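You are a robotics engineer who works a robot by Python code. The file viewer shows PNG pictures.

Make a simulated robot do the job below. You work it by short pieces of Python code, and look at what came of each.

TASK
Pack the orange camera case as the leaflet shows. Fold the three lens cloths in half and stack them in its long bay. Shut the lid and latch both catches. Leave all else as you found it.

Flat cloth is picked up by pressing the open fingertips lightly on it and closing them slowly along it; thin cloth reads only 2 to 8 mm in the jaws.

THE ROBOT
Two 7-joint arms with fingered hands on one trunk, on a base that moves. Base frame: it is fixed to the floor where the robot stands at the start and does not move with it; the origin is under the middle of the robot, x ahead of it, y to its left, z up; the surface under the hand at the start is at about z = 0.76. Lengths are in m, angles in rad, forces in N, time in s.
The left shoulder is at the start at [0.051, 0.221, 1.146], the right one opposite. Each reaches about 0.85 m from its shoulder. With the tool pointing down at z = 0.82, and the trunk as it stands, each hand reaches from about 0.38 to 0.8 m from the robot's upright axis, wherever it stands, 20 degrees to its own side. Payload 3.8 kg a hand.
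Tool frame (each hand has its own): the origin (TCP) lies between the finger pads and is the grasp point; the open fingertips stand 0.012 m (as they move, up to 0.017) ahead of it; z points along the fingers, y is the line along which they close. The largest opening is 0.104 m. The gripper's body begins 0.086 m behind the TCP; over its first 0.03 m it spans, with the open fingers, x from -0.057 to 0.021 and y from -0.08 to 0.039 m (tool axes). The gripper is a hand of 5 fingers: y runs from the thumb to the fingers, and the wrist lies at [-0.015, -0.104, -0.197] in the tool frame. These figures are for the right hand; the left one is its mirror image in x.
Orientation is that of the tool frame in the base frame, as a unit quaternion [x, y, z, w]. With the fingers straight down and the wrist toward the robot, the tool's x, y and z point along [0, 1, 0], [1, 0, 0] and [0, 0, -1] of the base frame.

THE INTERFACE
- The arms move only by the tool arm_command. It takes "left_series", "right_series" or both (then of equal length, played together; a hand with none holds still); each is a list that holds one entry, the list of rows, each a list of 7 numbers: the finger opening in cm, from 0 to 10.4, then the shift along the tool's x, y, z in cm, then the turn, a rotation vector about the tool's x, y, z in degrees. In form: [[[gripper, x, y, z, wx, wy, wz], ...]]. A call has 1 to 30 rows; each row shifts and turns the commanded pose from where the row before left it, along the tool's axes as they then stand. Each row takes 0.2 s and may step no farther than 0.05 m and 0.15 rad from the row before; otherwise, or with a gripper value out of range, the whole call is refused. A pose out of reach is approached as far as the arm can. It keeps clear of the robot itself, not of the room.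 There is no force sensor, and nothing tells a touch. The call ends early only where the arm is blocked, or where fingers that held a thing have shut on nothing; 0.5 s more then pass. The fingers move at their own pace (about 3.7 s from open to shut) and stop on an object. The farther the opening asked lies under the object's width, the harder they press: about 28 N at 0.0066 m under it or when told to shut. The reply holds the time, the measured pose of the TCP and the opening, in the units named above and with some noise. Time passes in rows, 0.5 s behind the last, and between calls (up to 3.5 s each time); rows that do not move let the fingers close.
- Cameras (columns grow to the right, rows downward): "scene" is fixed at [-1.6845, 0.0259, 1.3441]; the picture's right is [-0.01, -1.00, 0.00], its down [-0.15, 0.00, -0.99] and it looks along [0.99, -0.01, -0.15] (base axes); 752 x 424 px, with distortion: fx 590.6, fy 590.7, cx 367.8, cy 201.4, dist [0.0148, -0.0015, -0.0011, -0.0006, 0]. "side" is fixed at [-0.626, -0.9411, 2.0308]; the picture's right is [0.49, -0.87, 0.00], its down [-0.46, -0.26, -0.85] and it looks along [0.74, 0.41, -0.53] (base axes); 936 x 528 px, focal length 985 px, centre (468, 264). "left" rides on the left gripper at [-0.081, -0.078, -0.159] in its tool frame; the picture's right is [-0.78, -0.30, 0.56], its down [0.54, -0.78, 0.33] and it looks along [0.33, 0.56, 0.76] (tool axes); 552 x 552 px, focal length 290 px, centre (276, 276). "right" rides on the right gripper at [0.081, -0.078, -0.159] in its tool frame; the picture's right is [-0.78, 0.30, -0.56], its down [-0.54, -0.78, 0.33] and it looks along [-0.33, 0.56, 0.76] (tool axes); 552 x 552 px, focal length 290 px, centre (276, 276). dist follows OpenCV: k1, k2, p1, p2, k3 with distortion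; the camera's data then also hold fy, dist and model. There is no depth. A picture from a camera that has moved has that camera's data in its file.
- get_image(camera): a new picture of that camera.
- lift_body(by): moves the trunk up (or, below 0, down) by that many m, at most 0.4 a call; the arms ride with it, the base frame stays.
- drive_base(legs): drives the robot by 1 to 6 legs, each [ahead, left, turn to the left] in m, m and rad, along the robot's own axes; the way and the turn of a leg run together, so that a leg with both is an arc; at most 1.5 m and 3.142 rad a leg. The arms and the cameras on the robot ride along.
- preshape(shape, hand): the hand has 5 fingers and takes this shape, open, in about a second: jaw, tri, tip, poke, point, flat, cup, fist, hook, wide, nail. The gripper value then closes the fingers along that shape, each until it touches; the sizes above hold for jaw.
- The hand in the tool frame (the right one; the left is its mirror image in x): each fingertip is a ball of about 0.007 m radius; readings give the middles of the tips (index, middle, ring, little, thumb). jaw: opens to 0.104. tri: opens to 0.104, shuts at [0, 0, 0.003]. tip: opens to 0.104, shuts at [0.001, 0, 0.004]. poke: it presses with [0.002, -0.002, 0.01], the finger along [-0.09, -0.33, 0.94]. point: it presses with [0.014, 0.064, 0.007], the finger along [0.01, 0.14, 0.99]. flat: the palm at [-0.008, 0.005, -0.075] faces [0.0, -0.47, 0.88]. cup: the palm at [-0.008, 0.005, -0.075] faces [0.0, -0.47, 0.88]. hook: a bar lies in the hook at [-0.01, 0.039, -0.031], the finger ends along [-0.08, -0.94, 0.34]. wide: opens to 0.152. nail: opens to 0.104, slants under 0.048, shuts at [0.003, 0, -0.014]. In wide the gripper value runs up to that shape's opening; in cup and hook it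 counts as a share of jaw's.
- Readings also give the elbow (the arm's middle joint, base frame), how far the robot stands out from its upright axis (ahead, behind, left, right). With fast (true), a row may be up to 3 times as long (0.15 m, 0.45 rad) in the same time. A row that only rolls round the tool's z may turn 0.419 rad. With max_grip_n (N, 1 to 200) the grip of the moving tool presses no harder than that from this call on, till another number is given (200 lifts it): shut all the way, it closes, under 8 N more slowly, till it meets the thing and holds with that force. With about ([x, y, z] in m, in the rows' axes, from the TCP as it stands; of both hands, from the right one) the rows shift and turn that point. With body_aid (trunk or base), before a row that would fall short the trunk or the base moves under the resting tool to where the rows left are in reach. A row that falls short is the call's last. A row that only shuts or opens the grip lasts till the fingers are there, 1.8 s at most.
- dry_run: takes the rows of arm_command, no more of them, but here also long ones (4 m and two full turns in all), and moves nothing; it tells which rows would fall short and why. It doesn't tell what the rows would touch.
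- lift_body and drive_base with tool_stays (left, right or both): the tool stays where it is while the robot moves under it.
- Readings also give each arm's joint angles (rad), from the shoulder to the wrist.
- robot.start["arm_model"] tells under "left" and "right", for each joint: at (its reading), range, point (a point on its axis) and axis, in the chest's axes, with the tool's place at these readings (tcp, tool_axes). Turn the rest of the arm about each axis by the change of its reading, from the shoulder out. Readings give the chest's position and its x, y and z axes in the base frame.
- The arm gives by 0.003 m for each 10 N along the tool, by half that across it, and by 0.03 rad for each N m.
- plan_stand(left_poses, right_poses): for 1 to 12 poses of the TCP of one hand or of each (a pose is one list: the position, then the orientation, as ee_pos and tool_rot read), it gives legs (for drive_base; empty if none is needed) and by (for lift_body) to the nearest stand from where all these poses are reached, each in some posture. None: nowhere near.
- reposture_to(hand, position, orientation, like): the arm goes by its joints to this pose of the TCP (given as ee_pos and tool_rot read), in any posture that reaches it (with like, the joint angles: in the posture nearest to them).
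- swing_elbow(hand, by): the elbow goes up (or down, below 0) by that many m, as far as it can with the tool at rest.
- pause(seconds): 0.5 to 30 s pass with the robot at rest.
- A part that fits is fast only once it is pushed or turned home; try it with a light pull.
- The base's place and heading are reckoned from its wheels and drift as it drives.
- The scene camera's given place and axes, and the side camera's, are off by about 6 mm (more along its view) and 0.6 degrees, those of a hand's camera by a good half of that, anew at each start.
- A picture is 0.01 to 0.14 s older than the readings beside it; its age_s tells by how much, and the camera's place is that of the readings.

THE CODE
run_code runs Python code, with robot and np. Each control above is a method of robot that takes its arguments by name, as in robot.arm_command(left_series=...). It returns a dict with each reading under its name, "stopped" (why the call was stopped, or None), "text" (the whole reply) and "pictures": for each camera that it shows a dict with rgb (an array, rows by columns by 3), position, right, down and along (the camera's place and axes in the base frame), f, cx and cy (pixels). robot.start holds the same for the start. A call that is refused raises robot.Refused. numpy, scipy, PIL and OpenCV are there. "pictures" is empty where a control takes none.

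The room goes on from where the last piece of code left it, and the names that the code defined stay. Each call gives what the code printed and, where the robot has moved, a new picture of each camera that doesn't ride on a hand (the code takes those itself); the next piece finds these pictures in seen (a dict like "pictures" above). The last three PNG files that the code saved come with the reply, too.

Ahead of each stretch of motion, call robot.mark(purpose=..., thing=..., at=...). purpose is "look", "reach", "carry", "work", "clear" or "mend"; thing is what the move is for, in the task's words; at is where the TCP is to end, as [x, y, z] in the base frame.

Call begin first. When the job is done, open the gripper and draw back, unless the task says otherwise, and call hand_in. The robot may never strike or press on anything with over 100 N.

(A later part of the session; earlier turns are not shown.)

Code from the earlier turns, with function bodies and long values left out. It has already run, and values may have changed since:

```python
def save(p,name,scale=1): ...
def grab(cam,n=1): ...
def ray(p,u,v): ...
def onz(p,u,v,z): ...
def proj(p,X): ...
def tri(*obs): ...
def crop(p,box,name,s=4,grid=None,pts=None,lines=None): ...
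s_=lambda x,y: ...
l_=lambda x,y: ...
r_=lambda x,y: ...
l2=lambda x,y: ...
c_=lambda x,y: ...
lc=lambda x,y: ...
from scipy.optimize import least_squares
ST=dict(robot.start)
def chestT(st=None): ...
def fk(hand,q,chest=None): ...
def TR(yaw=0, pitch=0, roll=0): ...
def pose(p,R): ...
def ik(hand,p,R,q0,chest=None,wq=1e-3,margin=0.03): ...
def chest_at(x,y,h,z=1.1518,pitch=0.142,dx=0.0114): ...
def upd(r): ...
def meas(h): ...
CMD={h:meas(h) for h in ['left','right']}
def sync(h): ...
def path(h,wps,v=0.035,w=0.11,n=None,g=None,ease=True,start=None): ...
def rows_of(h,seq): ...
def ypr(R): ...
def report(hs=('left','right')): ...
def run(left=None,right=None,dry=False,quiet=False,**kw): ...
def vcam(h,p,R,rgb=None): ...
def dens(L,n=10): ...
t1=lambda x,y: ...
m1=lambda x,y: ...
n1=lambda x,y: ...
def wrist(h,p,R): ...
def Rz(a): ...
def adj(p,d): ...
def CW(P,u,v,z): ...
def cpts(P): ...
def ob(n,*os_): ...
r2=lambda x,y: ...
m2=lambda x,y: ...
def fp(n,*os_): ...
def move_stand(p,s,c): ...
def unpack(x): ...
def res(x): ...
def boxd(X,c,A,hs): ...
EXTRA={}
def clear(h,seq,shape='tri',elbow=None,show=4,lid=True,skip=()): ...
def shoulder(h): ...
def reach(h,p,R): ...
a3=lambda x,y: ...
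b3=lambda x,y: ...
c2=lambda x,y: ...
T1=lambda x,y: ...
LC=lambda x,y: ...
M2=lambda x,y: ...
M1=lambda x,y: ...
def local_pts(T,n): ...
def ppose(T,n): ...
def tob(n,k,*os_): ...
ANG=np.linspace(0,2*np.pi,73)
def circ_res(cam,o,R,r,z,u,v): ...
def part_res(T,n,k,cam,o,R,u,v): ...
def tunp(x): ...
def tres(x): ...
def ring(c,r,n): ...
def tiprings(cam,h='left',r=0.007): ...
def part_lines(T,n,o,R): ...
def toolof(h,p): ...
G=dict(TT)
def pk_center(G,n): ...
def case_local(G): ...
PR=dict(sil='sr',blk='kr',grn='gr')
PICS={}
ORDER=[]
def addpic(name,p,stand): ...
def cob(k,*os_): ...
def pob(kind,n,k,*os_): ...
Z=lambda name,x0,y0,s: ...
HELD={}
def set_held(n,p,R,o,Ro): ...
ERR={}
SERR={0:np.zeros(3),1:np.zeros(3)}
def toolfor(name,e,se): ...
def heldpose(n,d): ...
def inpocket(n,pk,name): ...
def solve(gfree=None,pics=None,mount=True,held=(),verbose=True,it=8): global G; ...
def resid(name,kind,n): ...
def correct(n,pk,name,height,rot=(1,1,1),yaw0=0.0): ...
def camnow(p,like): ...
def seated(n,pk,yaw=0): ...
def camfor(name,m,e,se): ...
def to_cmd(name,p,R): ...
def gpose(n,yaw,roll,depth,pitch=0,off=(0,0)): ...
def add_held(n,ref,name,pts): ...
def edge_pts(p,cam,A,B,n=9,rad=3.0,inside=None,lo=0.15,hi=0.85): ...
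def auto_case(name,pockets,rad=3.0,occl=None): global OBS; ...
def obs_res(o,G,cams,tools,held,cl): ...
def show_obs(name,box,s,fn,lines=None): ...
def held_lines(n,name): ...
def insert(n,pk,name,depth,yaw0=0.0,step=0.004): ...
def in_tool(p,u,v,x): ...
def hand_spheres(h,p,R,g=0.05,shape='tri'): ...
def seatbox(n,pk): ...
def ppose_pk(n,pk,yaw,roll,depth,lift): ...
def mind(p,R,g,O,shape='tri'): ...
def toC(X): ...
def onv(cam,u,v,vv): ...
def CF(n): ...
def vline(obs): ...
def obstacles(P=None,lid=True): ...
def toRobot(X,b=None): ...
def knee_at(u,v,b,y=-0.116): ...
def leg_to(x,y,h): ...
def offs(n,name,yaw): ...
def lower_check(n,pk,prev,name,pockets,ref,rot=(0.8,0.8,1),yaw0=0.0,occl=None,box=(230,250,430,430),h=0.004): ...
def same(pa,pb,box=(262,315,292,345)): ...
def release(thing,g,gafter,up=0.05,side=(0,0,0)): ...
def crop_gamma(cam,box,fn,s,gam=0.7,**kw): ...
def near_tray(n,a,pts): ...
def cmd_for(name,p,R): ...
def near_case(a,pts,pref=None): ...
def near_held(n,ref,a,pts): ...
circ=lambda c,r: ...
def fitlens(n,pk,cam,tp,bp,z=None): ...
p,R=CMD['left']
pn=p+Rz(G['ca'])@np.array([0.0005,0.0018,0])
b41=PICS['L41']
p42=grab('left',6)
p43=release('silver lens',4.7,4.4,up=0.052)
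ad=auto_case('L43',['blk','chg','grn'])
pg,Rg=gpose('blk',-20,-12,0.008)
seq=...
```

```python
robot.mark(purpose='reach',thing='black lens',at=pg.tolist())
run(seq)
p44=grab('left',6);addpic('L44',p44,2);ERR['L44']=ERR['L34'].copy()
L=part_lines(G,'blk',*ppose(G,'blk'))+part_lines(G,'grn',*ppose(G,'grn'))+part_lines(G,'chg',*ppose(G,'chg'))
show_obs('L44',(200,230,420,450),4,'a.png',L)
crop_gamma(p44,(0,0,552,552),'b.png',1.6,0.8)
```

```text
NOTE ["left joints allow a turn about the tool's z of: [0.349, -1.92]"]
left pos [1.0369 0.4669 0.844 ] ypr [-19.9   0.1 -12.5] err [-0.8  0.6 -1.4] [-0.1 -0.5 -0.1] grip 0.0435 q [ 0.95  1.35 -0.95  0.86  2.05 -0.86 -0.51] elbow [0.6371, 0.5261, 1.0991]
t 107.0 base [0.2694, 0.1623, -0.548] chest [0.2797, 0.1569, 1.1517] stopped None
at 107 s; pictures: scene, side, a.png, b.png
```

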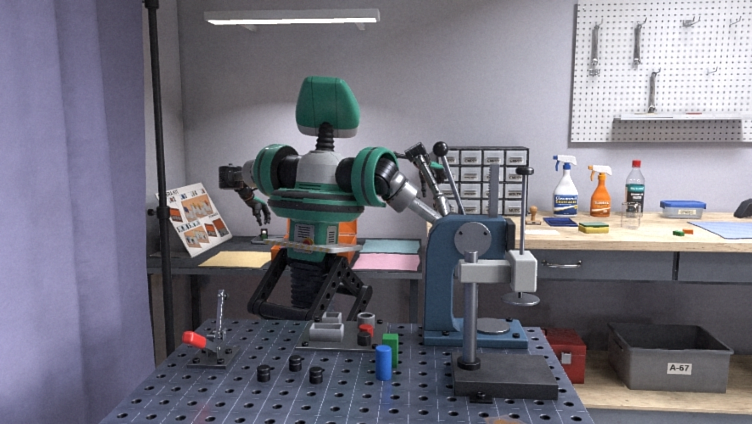

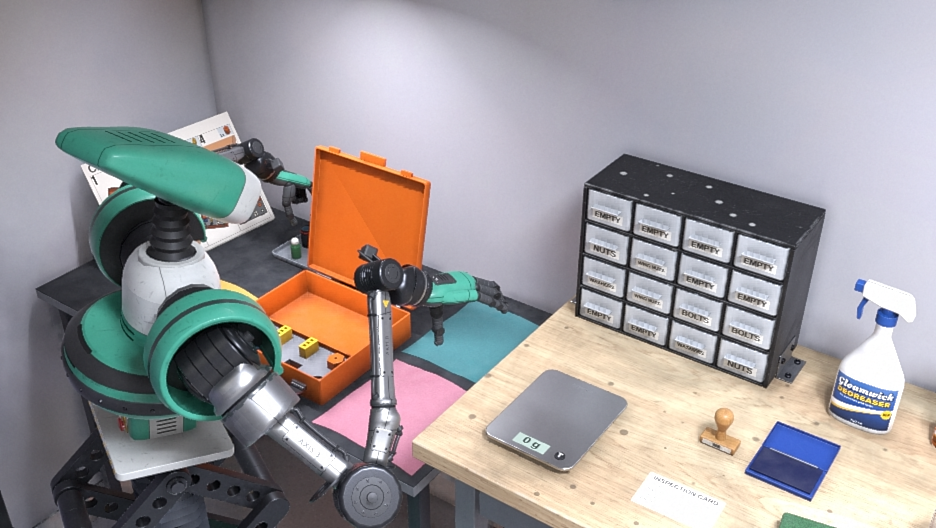

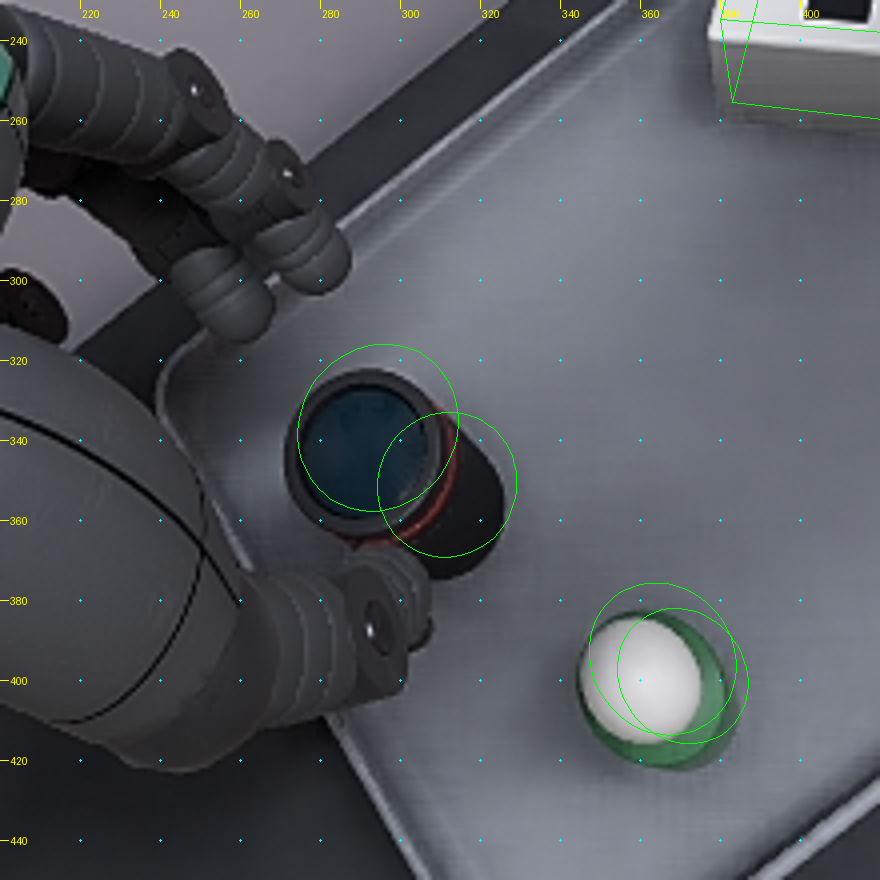

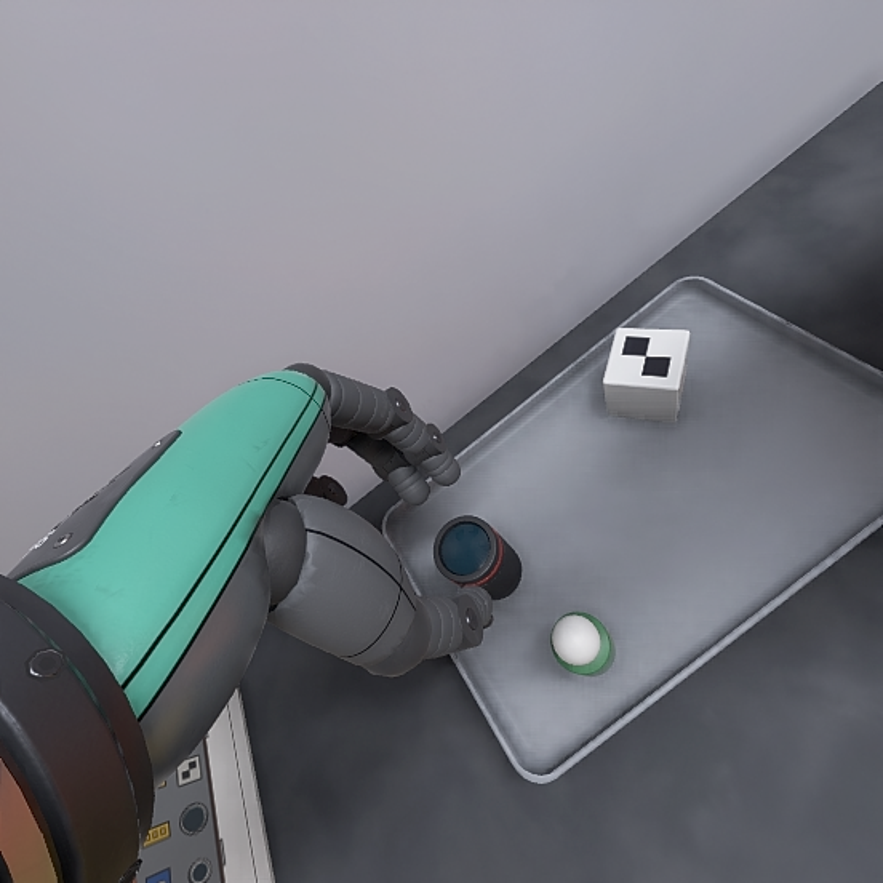

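```python
crop_gamma(p44,(260,310,400,430),'a.png',7,0.6,grid=10)
crop_gamma(p44,(365,190,445,275),'b.png',10,1.0,grid=10)
print(ERR['L34'],ERR['L35'],ERR['L30'] if 'L30' in ERR else None, ORDER[-16:])
```

```text
[-0.007   0.0026  0.0008  0.0015 -0.0002  0.0017] [-0.005   0.0014  0.0017  0.002  -0.0024  0.0008] [-0.002   0.0157 -0.0072  0.0015 -0.0005  0.0005] ['L23', 'L24', 'L27', 'L28', 'L30', 'L31', 'L34', 'L35', 'L36', 'L37', 'L38', 'L39', 'L41', 'L42', 'L43', 'L44']
at 107 s; pictures: a.png, b.png
```

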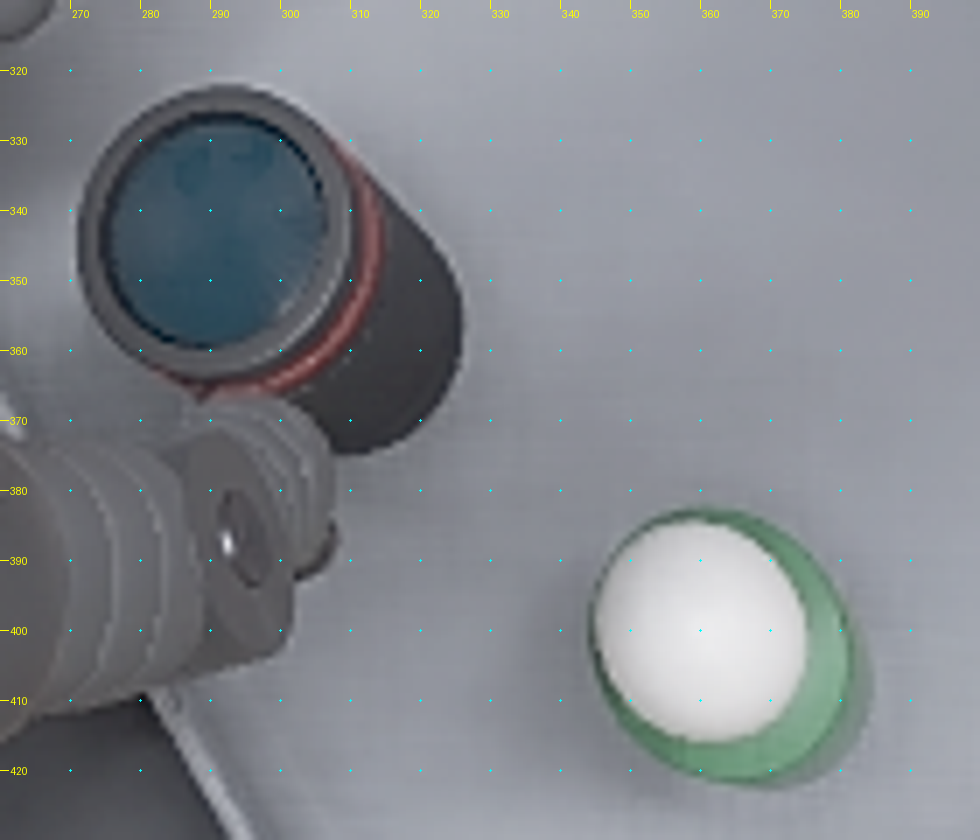

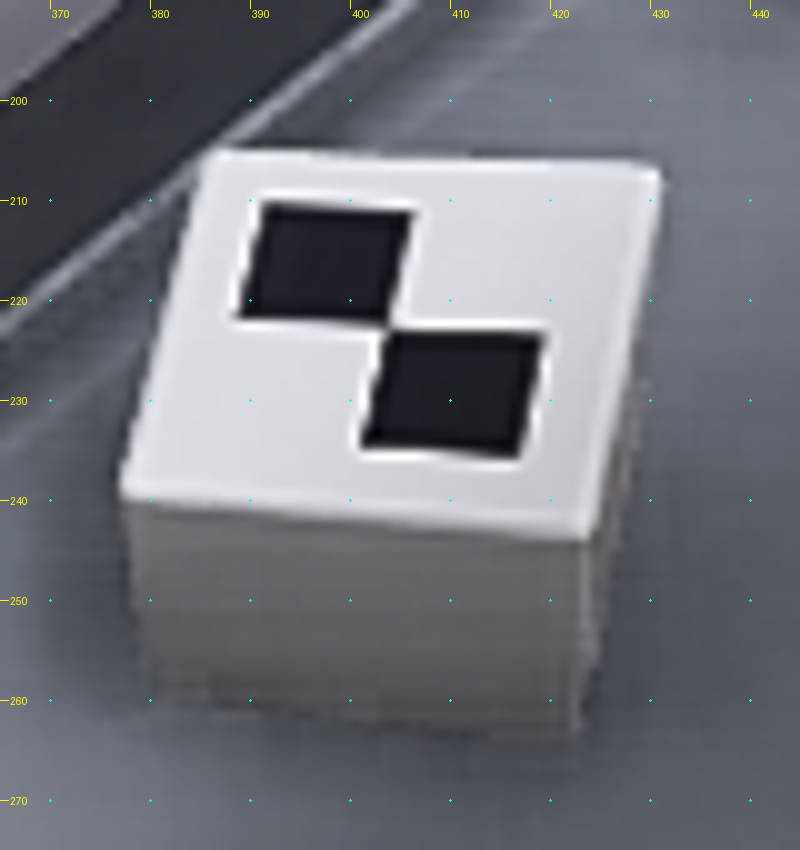

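```python
a=Z('L44',260,310,7);b=Z('L44',365,190,10)
pob('tray','blk','top',*[a(*q) for q in [(225,85),(150,107),(96,170),(77,245),(100,320),(160,368),(215,378),(290,350),(340,285),(353,220),(330,142),(280,98)]])
pob('tray','blk','bot',*[a(*q) for q in [(452,272),(464,325),(447,390),(400,440),(355,454)]])
pob('tray','grn','ball',a(701,631))
pob('tray','grn','top',*[a(*q) for q in [(700,508),(630,540),(589,625),(620,715),(690,772),(760,780),(830,735),(852,665),(820,570),(770,527)]])
print(near_tray('chg',b,[(207,148),(664,165),(590,541),(118,495),(577,744)]))
pob('tray','chg','c',b(390,328))
solve(gfree=[],pics=['L34','L44'],held=[],mount=False,it=6)
print(ERR['L44'])
print(offs('blk','L44',-20))
show_obs('L44',(250,190,440,440),4,'a.png',L)
```

```text
{'BL': (385.7, 204.8), 'BR': (431.4, 206.5), 'FR': (424.0, 244.1), 'FL': (376.8, 239.5), 'FRb': (422.7, 264.4)}
rms 1.01 bad []
[-0.0058  0.0032  0.0005  0.0016  0.0014  0.0022]
[ 0.0032  0.0022 -0.0271]
at 107 s; pictures: a.png
```

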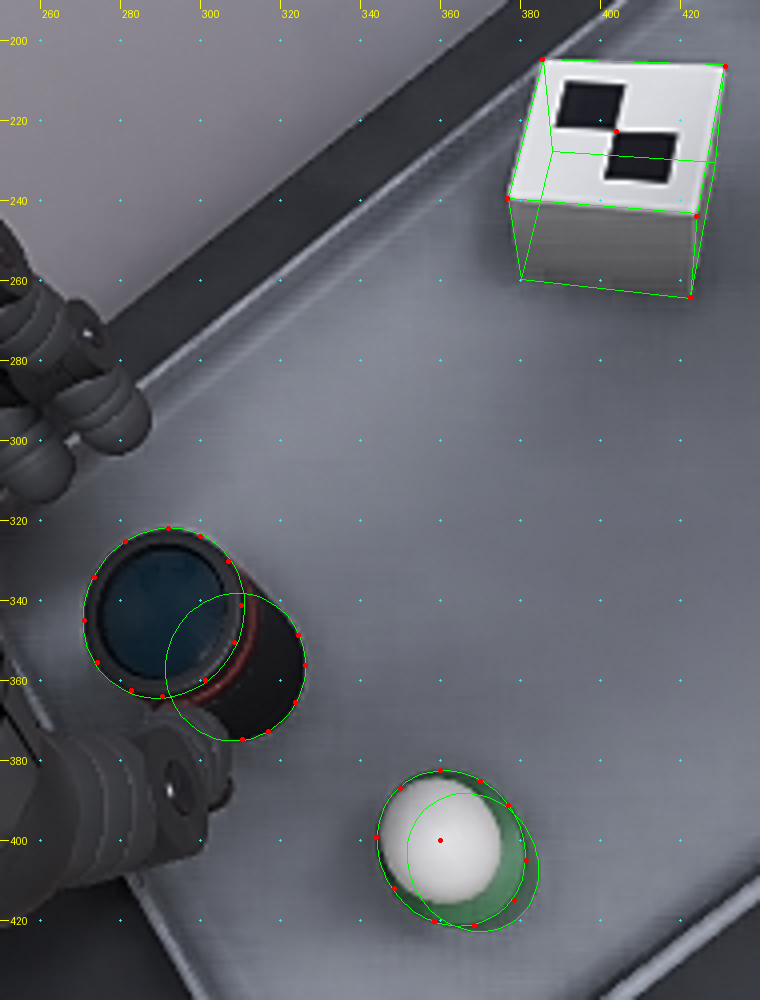

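```python
pg,Rg=gpose('blk',-20,-12,0.0085)
pc,Rc=cmd_for('L44',pg,Rg)
print(pc,ypr(Rc))
run(path('left',[(pc+[0,0,0.02],Rc),(pc,Rc)],v=0.013,g=4.4))
p45=grab('left',6);addpic('L45',p45,2);ERR['L45']=ERR['L44'].copy()
show_obs('L45',(230,270,430,470),5,'a.png',L)
crop_gamma(p45,(240,280,340,380),'b.png',9,0.6,grid=10)
crop_gamma(p45,(340,170,470,440),'c.png',4,0.8,grid=10)
```

```text
[1.0417 0.4673 0.8099] [-20.0995   0.3396 -11.556 ]
NOTE ["left joints allow a turn about the tool's z of: [0.175, -1.745]"]
left pos [1.0414 0.4673 0.8076] ypr [-19.9   0.2 -11.7] err [-0.3  0.  -2.3] [ 0.1 -0.1 -0.2] grip 0.0435 q [ 0.92  1.27 -0.94  0.76  2.06 -0.83 -0.59] elbow [0.6451, 0.512, 1.0812]
t 108.4 base [0.2694, 0.1623, -0.548] chest [0.2797, 0.157, 1.1517] stopped None
at 108 s; pictures: scene, side, a.png, b.png, c.png
```

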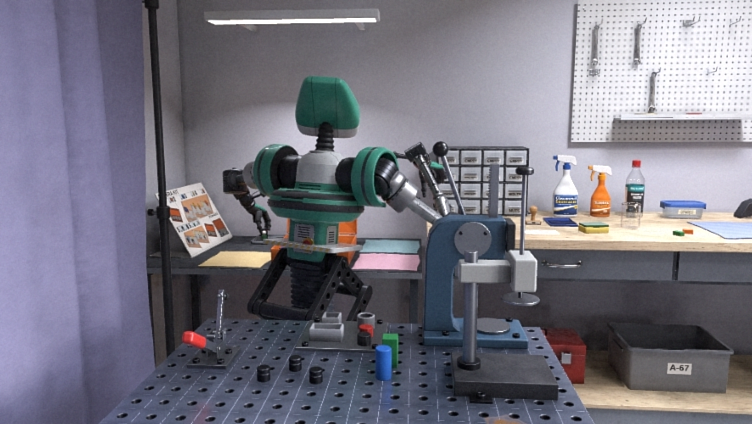

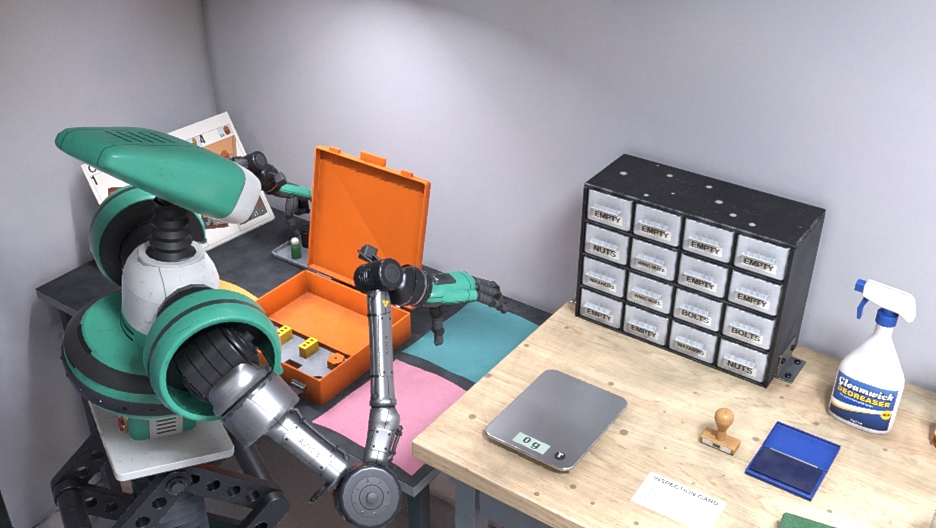

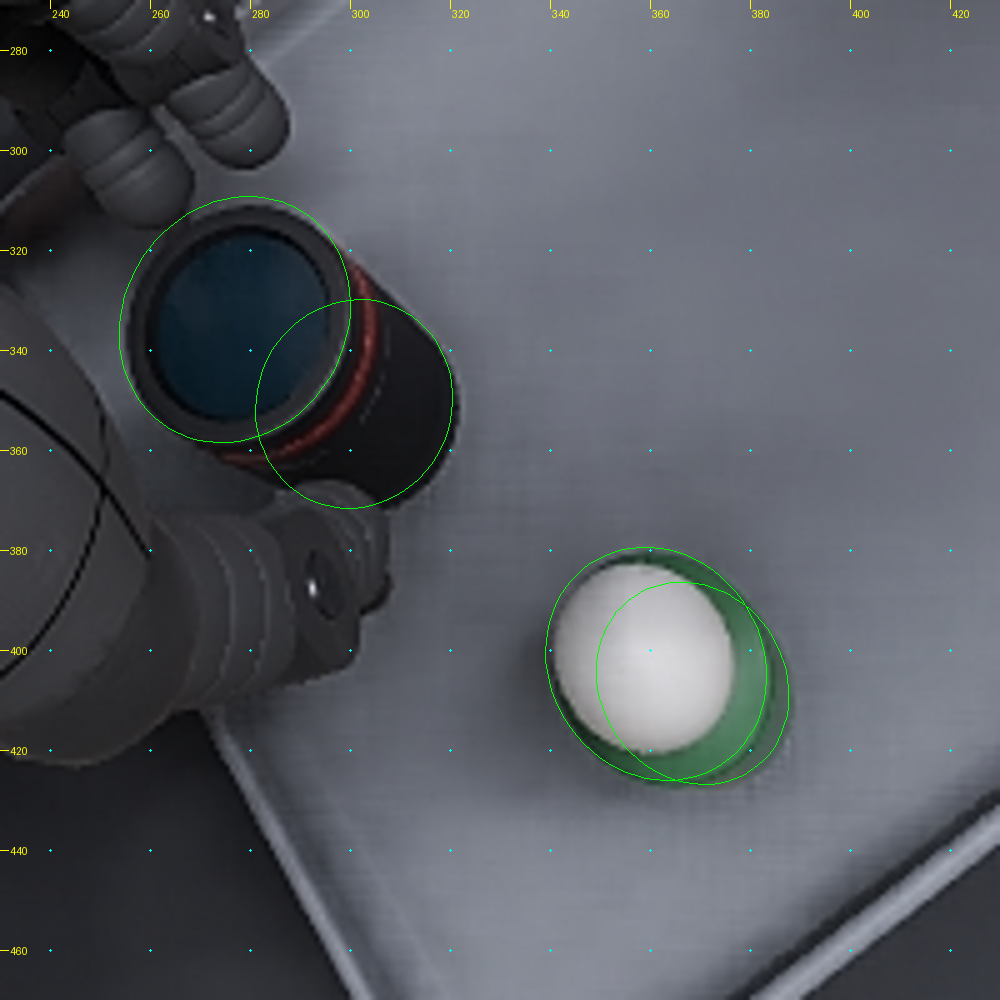

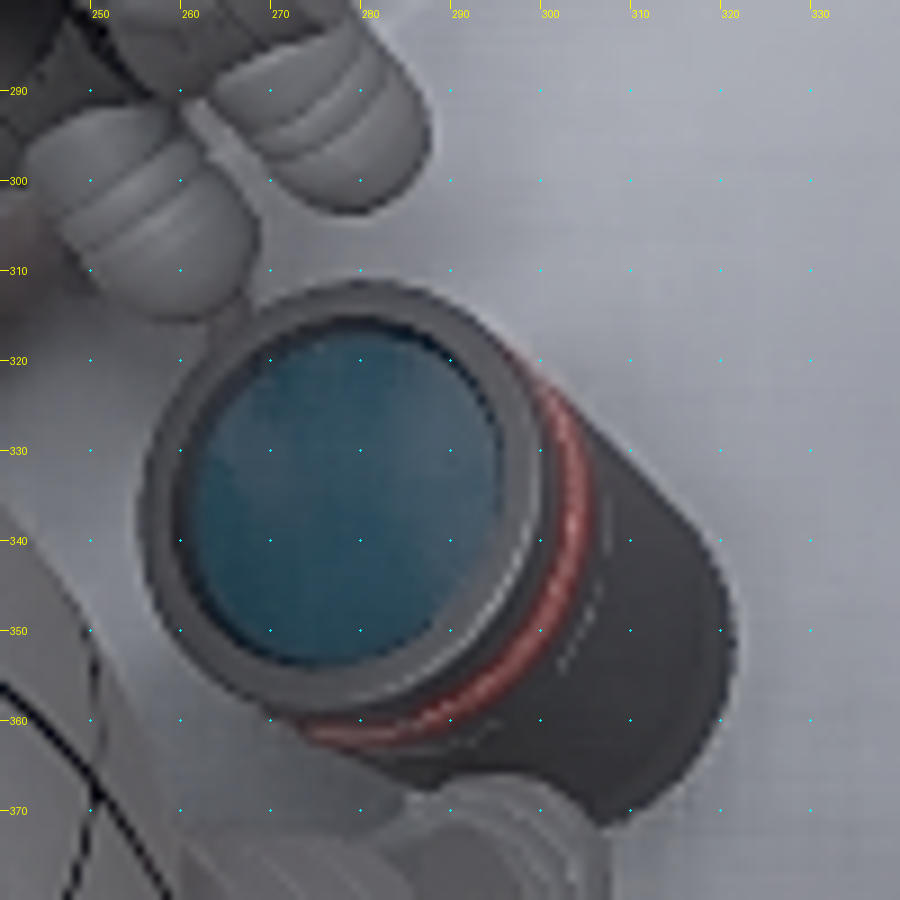

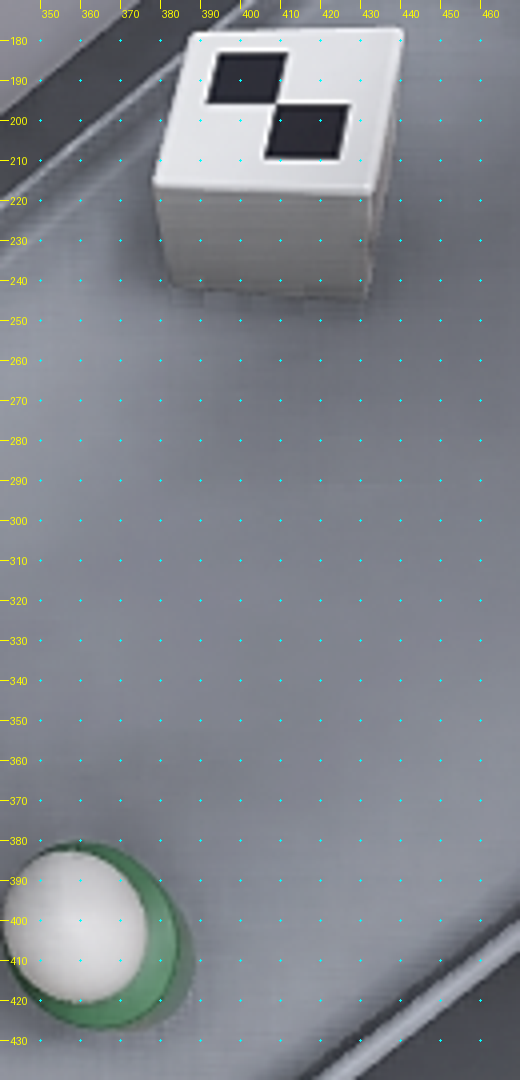

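```python
a=Z('L45',240,280,9);b=Z('L45',340,170,4)
pob('tray','blk','top',*[a(*q) for q in [(370,279),(280,302),(190,380),(140,490),(150,600),(215,682),(310,711),(410,685),(490,612),(538,510),(535,410),(470,315)]])
pob('tray','blk','bot',*[a(*q) for q in [(725,585),(739,660),(715,745),(665,803),(615,826)]])
print(near_tray('chg',b,[(191,33),(405,29),(373,193),(153,184),(368,300)]))
pob('tray','chg','c',b(277,104))
pob('tray','grn','ball',b(75,927))
pob('tray','grn','top',*[b(*q) for q in [(78,841),(140,865),(172,910),(177,965),(150,1015),(100,1029),(40,1005)]])
solve(gfree=['blk_h','blk_r','blk_x','blk_y'],pics=['L34','L44','L45'],held=[],mount=False,it=6)
print({k:G[k] for k in ['blk_h','blk_r','blk_x','blk_y']},offs('blk','L45',-20))
show_obs('L45',(240,280,340,380),9,'a.png',part_lines(G,'blk',*ppose(G,'blk')))
print({k:ST[k] for k in ST if 'tip' in k and 'left' in k})
```

```text
{'BL': (387.75, 178.25), 'BR': (441.25, 177.25), 'FR': (433.25, 218.25), 'FL': (378.25, 216.0), 'FRb': (432.0, 245.0)}
rms 0.91 bad [(('chg', 'BR', 'L45'), [-0.3, -1.1])]
{'blk_h': np.float64(0.05070376562727537), 'blk_r': np.float64(0.015552216876385602), 'blk_x': np.float64(1.036901215700285), 'blk_y': np.float64(0.4656792184427838)} [-0.0023 -0.0002  0.0097]
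{'left_fingertips': [[-0.0091, 0.0284, 0.0042], [0.009, 0.029, 0.0044], [0.0249, -0.0071, -0.0561], [0.0357, -0.0078, -0.0613], [-0.0003, -0.0296, 0.0028]]}
at 108 s; pictures: a.png
```

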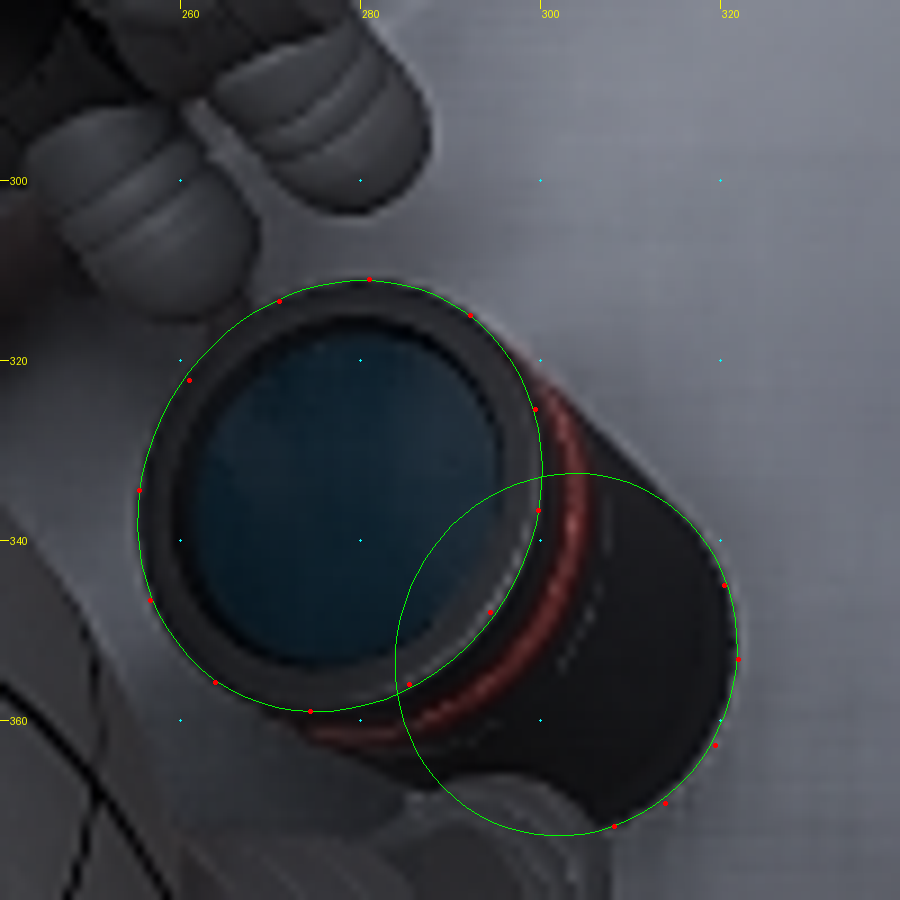

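```python
p,R=CMD['left'];pn=p+Rz(-20)@np.array([-0.002,0,0.001])
run([(pn,R,3.9),(pn,R,0),(pn,R,0)],max_grip_n=10)
p46=grab('left',6);addpic('L46',p46,2);ERR['L46']=ERR['L45'].copy()
print(ST['left_fingertips'])
show_obs('L46',(240,280,340,380),9,'a.png',part_lines(G,'blk',*ppose(G,'blk')))
crop_gamma(p46,(240,280,340,380),'b.png',9,0.6,grid=10)
```

```text
NOTE ["left joints allow a turn about the tool's z of: [0.175, -1.745]"]
left pos [1.0395 0.4681 0.809 ] ypr [-19.9   0.2 -11.5] err [-0.3  0.1 -1.9] [ 0.1  0.1 -0.2] grip 0.0258 q [ 0.9   1.29 -0.94  0.78  2.07 -0.82 -0.58] elbow [0.643, 0.5162, 1.083]
t 110.3 base [0.2695, 0.1623, -0.548] chest [0.2798, 0.157, 1.1517] stopped None
[[-0.0082, 0.0198, 0.0045], [0.009, 0.0185, 0.0047], [0.0251, -0.0073, -0.0607], [0.0364, -0.0083, -0.0662], [-0.0002, -0.0212, 0.0034]]
at 110 s; pictures: scene, side, a.png, b.png
```

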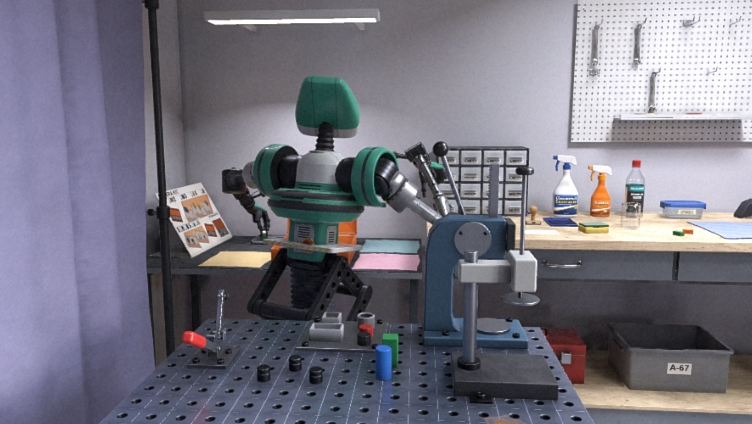

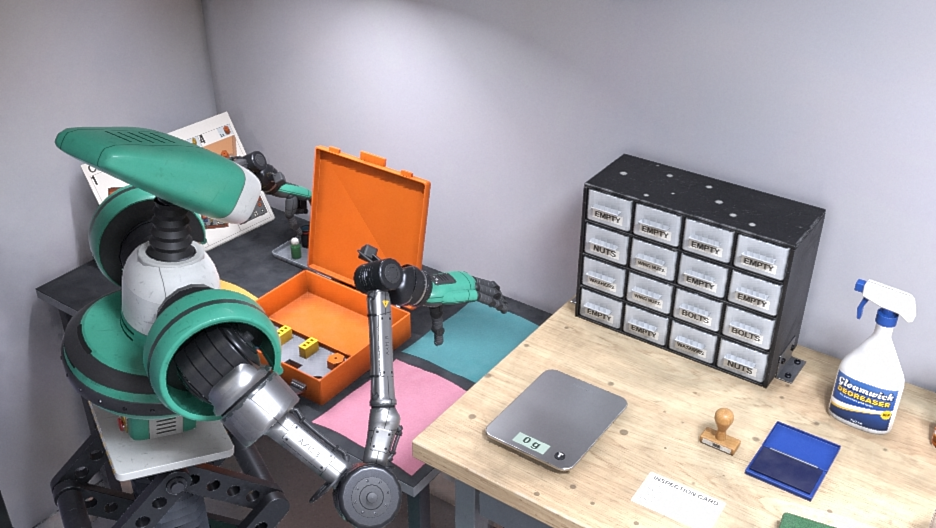

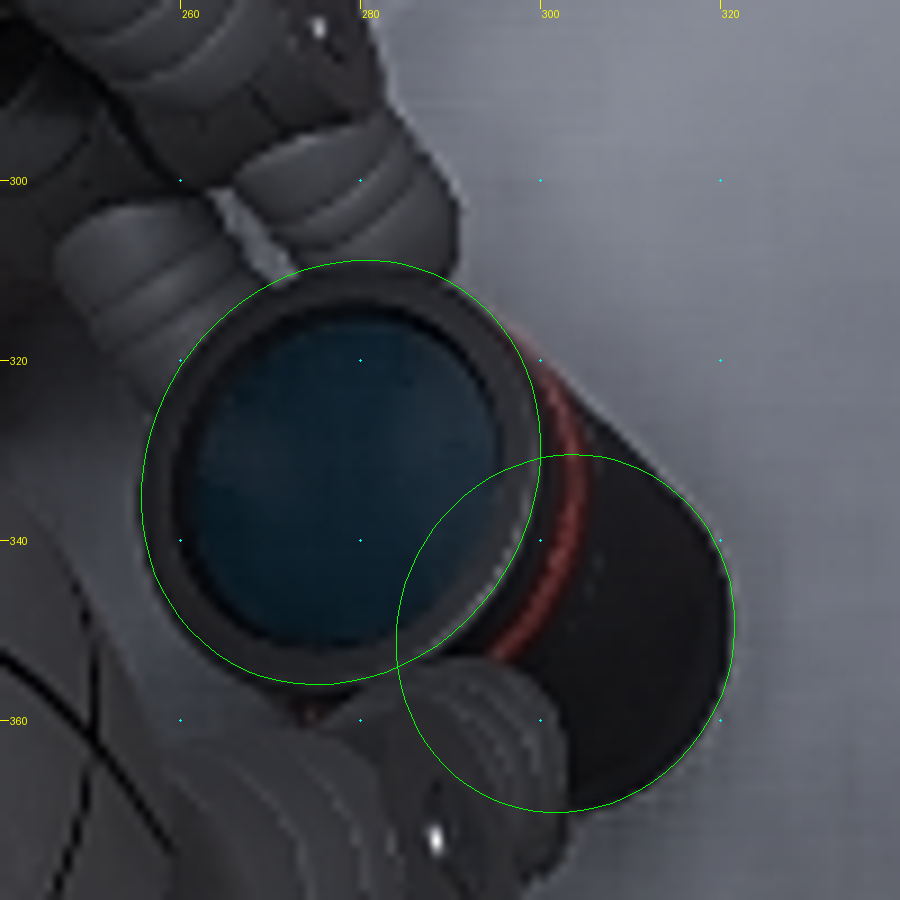

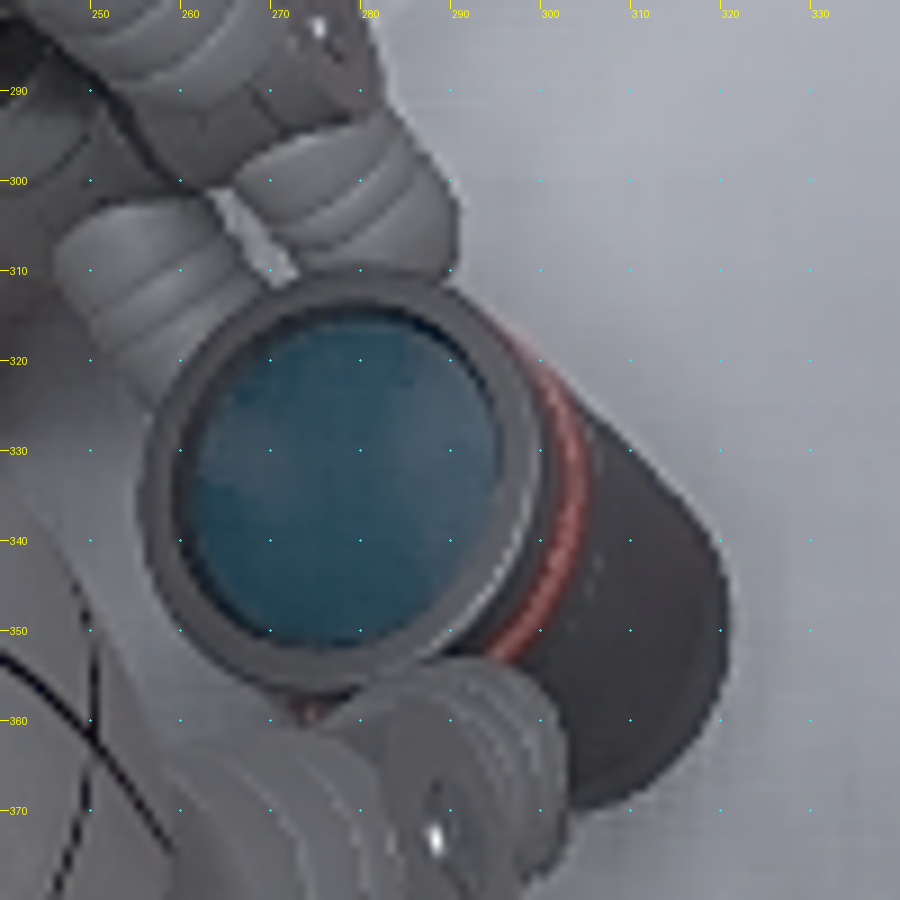

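```python
tp,tR=toolfor('L46',ERR['L46'],SERR)
set_held('blk',tp,tR,*ppose(G,'blk'))
def tipcircle(n,d=None):
    ho,hR=heldpose(n,HELD[n]['d'] if d is None else d);T=np.array(ST['left_fingertips'])[[0,1,4]];q=(T-ho)@hR
    s=least_squares(lambda x:np.hypot(q[:,0]-x[0],q[:,1]-x[1])-x[2],[0,0,0.02]);return (hR@np.r_[s.x[:2],0]*1000).round(1),round(s.x[2],4),q[:,2].round(4)
print(tipcircle('blk'))
EXTRA.pop('Tblk')
yr=-101
pp,Rp=ppose_pk('blk','blk',yr,-12,0.009,0.0224+0.045)
p,R=CMD['left']
seq=path('left',[(p+[0,0.002,0.035],R),((0.95,0.47,0.885),TR(-28,0,-12)),((0.80,0.415,0.893),TR(-55,0,-12)),((0.66,0.345,0.89),TR(-95,0,-12)),(pp,Rp)],v=0.04,w=0.11,g=0)
print(pp);clear('left',[(a,b,2.6) for a,b,c in seq],elbow=ST['left_elbow']);run(seq,dry=True)
ho,hR=heldpose('blk',HELD['blk']['d'])
print([((a+b@ho)*1000).round().tolist() for a,b,c in seq])
```

```text
(array([-0.8,  0. ,  0.2]), np.float64(0.0211), array([0.0429, 0.0393, 0.0423]))
[0.6114 0.3247 0.8747]
clear: [('Tgrn', np.float64(0.029), 'thumb', 0), ('wL', np.float64(0.048), 'thumb', 17), ('wF', np.float64(0.049), 'finger', 17), ('wall', np.float64(0.054), 'knuckle', 0)]
DRY 18 rows: every row is in reach
[[1039.0, 468.0, 789.0], [1030.0, 469.0, 814.0], [990.0, 469.0, 831.0], [947.0, 469.0, 840.0], [912.0, 463.0, 843.0], [877.0, 451.0, 845.0], [842.0, 435.0, 846.0], [811.0, 420.0, 847.0], [785.0, 408.0, 847.0], [762.0, 398.0, 847.0], [742.0, 387.0, 847.0], [722.0, 377.0, 847.0], [703.0, 367.0, 846.0], [683.0, 357.0, 845.0], [662.0, 347.0, 845.0], [638.0, 337.0, 840.0], [619.0, 329.0, 833.0], [610.0, 325.0, 829.0]]
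at 110 s; pictures: scene, side
```

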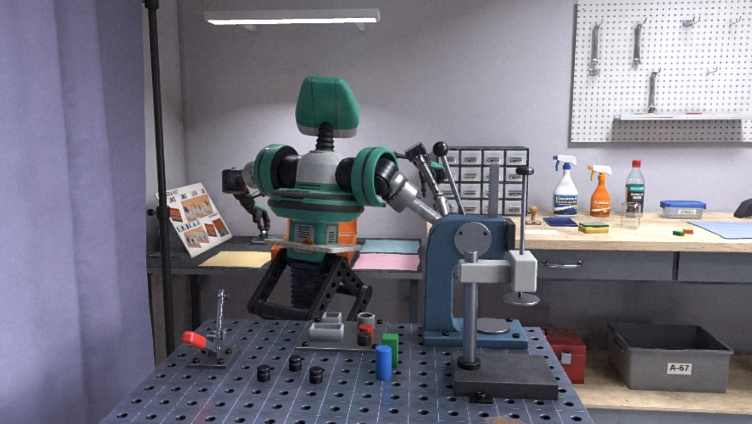

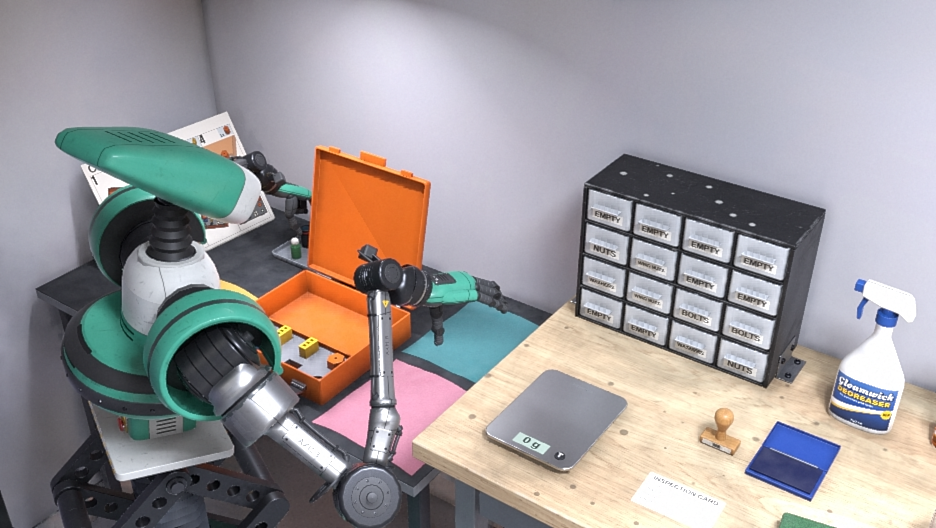

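```python
seq=path('left',[(p+[-0.002,0.002,0.045],R),((0.96,0.472,0.89),TR(-27,0,-12)),((0.80,0.415,0.893),TR(-55,0,-12)),((0.66,0.345,0.89),TR(-95,0,-12)),(pp,Rp)],v=0.04,w=0.11,g=0)
robot.mark(purpose='carry',thing='black lens',at=(pp-[0,0,0.055]).tolist())
run(seq)
p47=grab('left',6);addpic('L47',p47,2);ERR['L47']=ERR['L43'].copy()
print(same(p46,p47),ST['left_fingertips'])
solve(gfree=[],pics=['L41','L43'],held=[],mount=False,it=4,verbose=False);ERR['L47']=ERR['L43'].copy()
def caselines(pks):
    out=[];cl=case_local(G)
    for n in pks:
        c=pk_center(G,n)
        if n in PR: out.append([CW(G,*(c+G[PR[n]]*np.array([np.cos(t),np.sin(t),0]))) for t in ANG])
        else:
            ks=[n+k for k in['BL','BR','FR','FL','BL']];out.append([CW(G,*cl[k]) for k in ks])
    return out
show_obs('L47',(170,130,450,450),3.3,'a.png',caselines(['blk','chg','grn'])+seated('sil','sil')[1:]+held_lines('blk','L47'))
crop_gamma(p47,(240,280,380,420),'b.png',7,0.6,grid=10)
```

```text
NOTE ["left joints allow a turn about the tool's z of: [2.618, -0.349]"]
left pos [0.6107 0.3233 0.8742] ypr [-106.8    0.   -12.1] err [-0.7 -1.4 -0.5] [-0.1 -0.1 -0.1] grip 0.0252 q [ 1.01  2.11 -1.37  2.37  2.32 -0.98 -1.38] elbow [0.487, 0.6, 1.2332]
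t 114.4 base [0.2695, 0.1624, -0.548] chest [0.2796, 0.1571, 1.1525] stopped None
(2, -4, 0.35) [[-0.0092, 0.02, 0.0049], [0.009, 0.0185, 0.0047], [0.0253, -0.0043, -0.0648], [0.037, -0.0043, -0.0705], [-0.0002, -0.0212, 0.0034]]
at 114 s; pictures: scene, side, a.png, b.png
```

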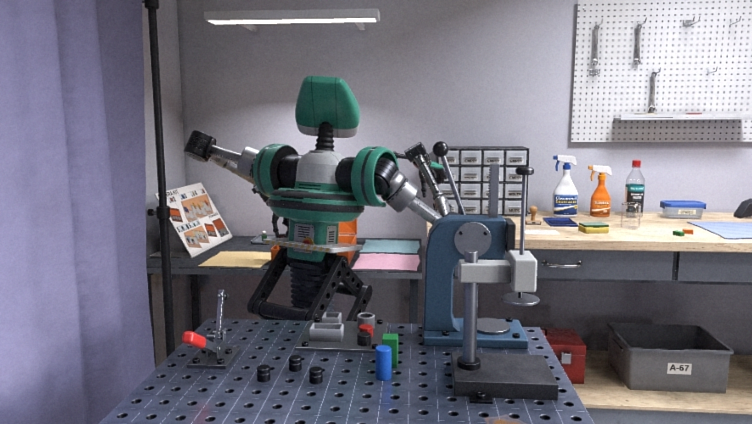

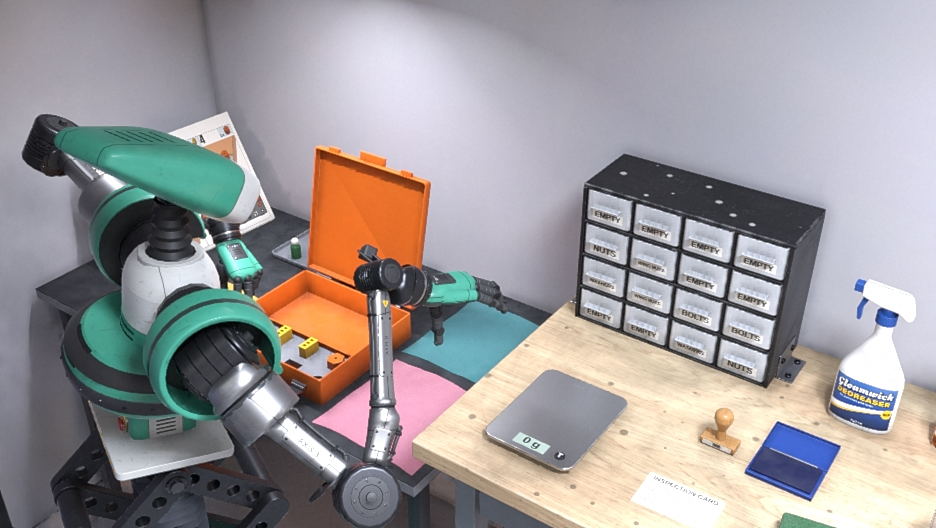

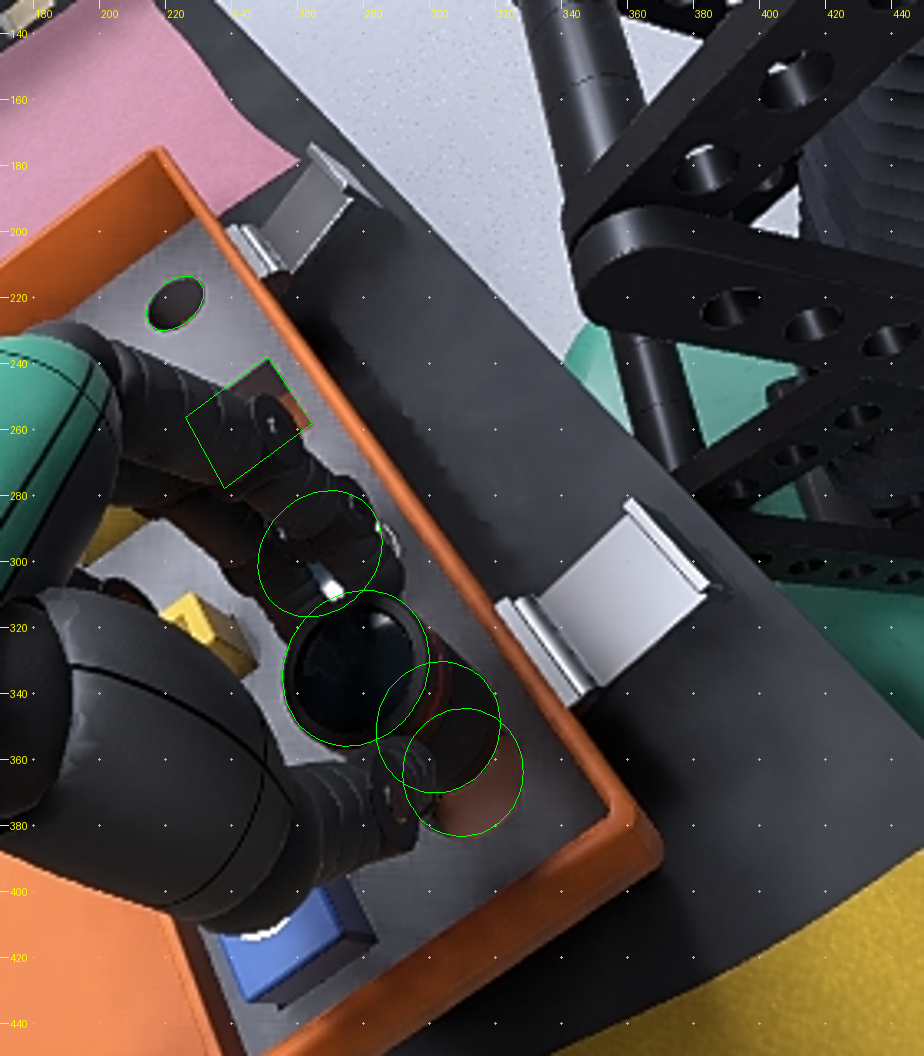

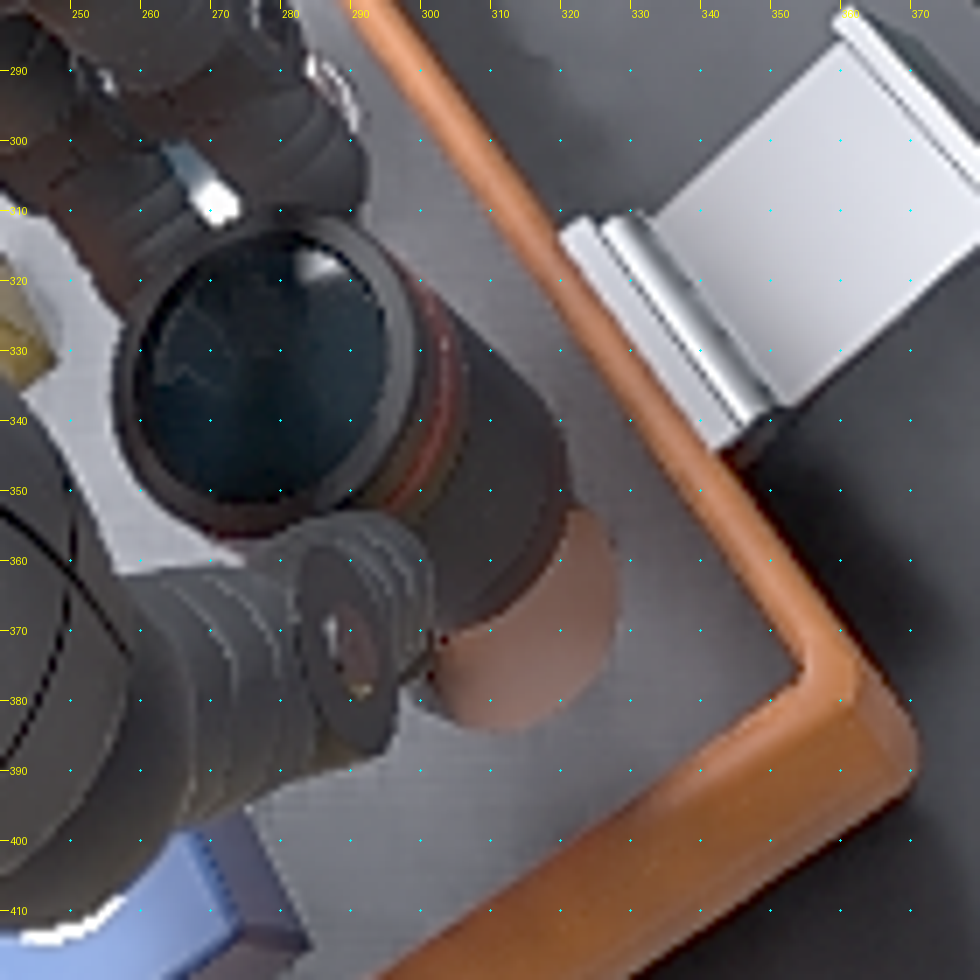

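```python
a=Z('L47',240,280,7);b=Z('L47',170,130,3.3)
ad=auto_case('L47',['grn']);print(len(ad))
pob('pocket','blk','top',*[a(*q) for q in [(590,511),(612,550),(620,600),(606,660),(565,708),(505,731),(455,724)]])
near_case(b,[(268,358),(312,423)])
pob('held','blk','top',*[a(*q) for q in [(300,211),(360,228),(405,280),(420,350),(405,430),(360,492),(240,538),(175,515),(125,455),(113,385),(135,310),(210,232)]])
pob('held','blk','bot',*[a(*q) for q in [(560,432),(569,490),(555,555),(515,607),(460,634)]])
solve(gfree=[],pics=['L43','L47'],held=['blk'],mount=False,it=5)
print(inpocket('blk','blk','L47'),HELD['blk']['d'],tipcircle('blk'))
show_obs('L47',(240,280,380,420),7,'a.png',caselines(['blk'])+held_lines('blk','L47'))
```

```text
16
['chgFR', 'chgFL']
rms 0.55 bad []
(array([-0.0065, -0.    ,  0.0392]), array([ -0.3483,   0.5457, -80.3722])) [-0.0002  0.0028  0.0001  0.0007 -0.      0.0012] (array([-1.8,  0.2,  0.4]), np.float64(0.0213), array([0.044 , 0.0406, 0.0436]))
at 114 s; pictures: a.png
```

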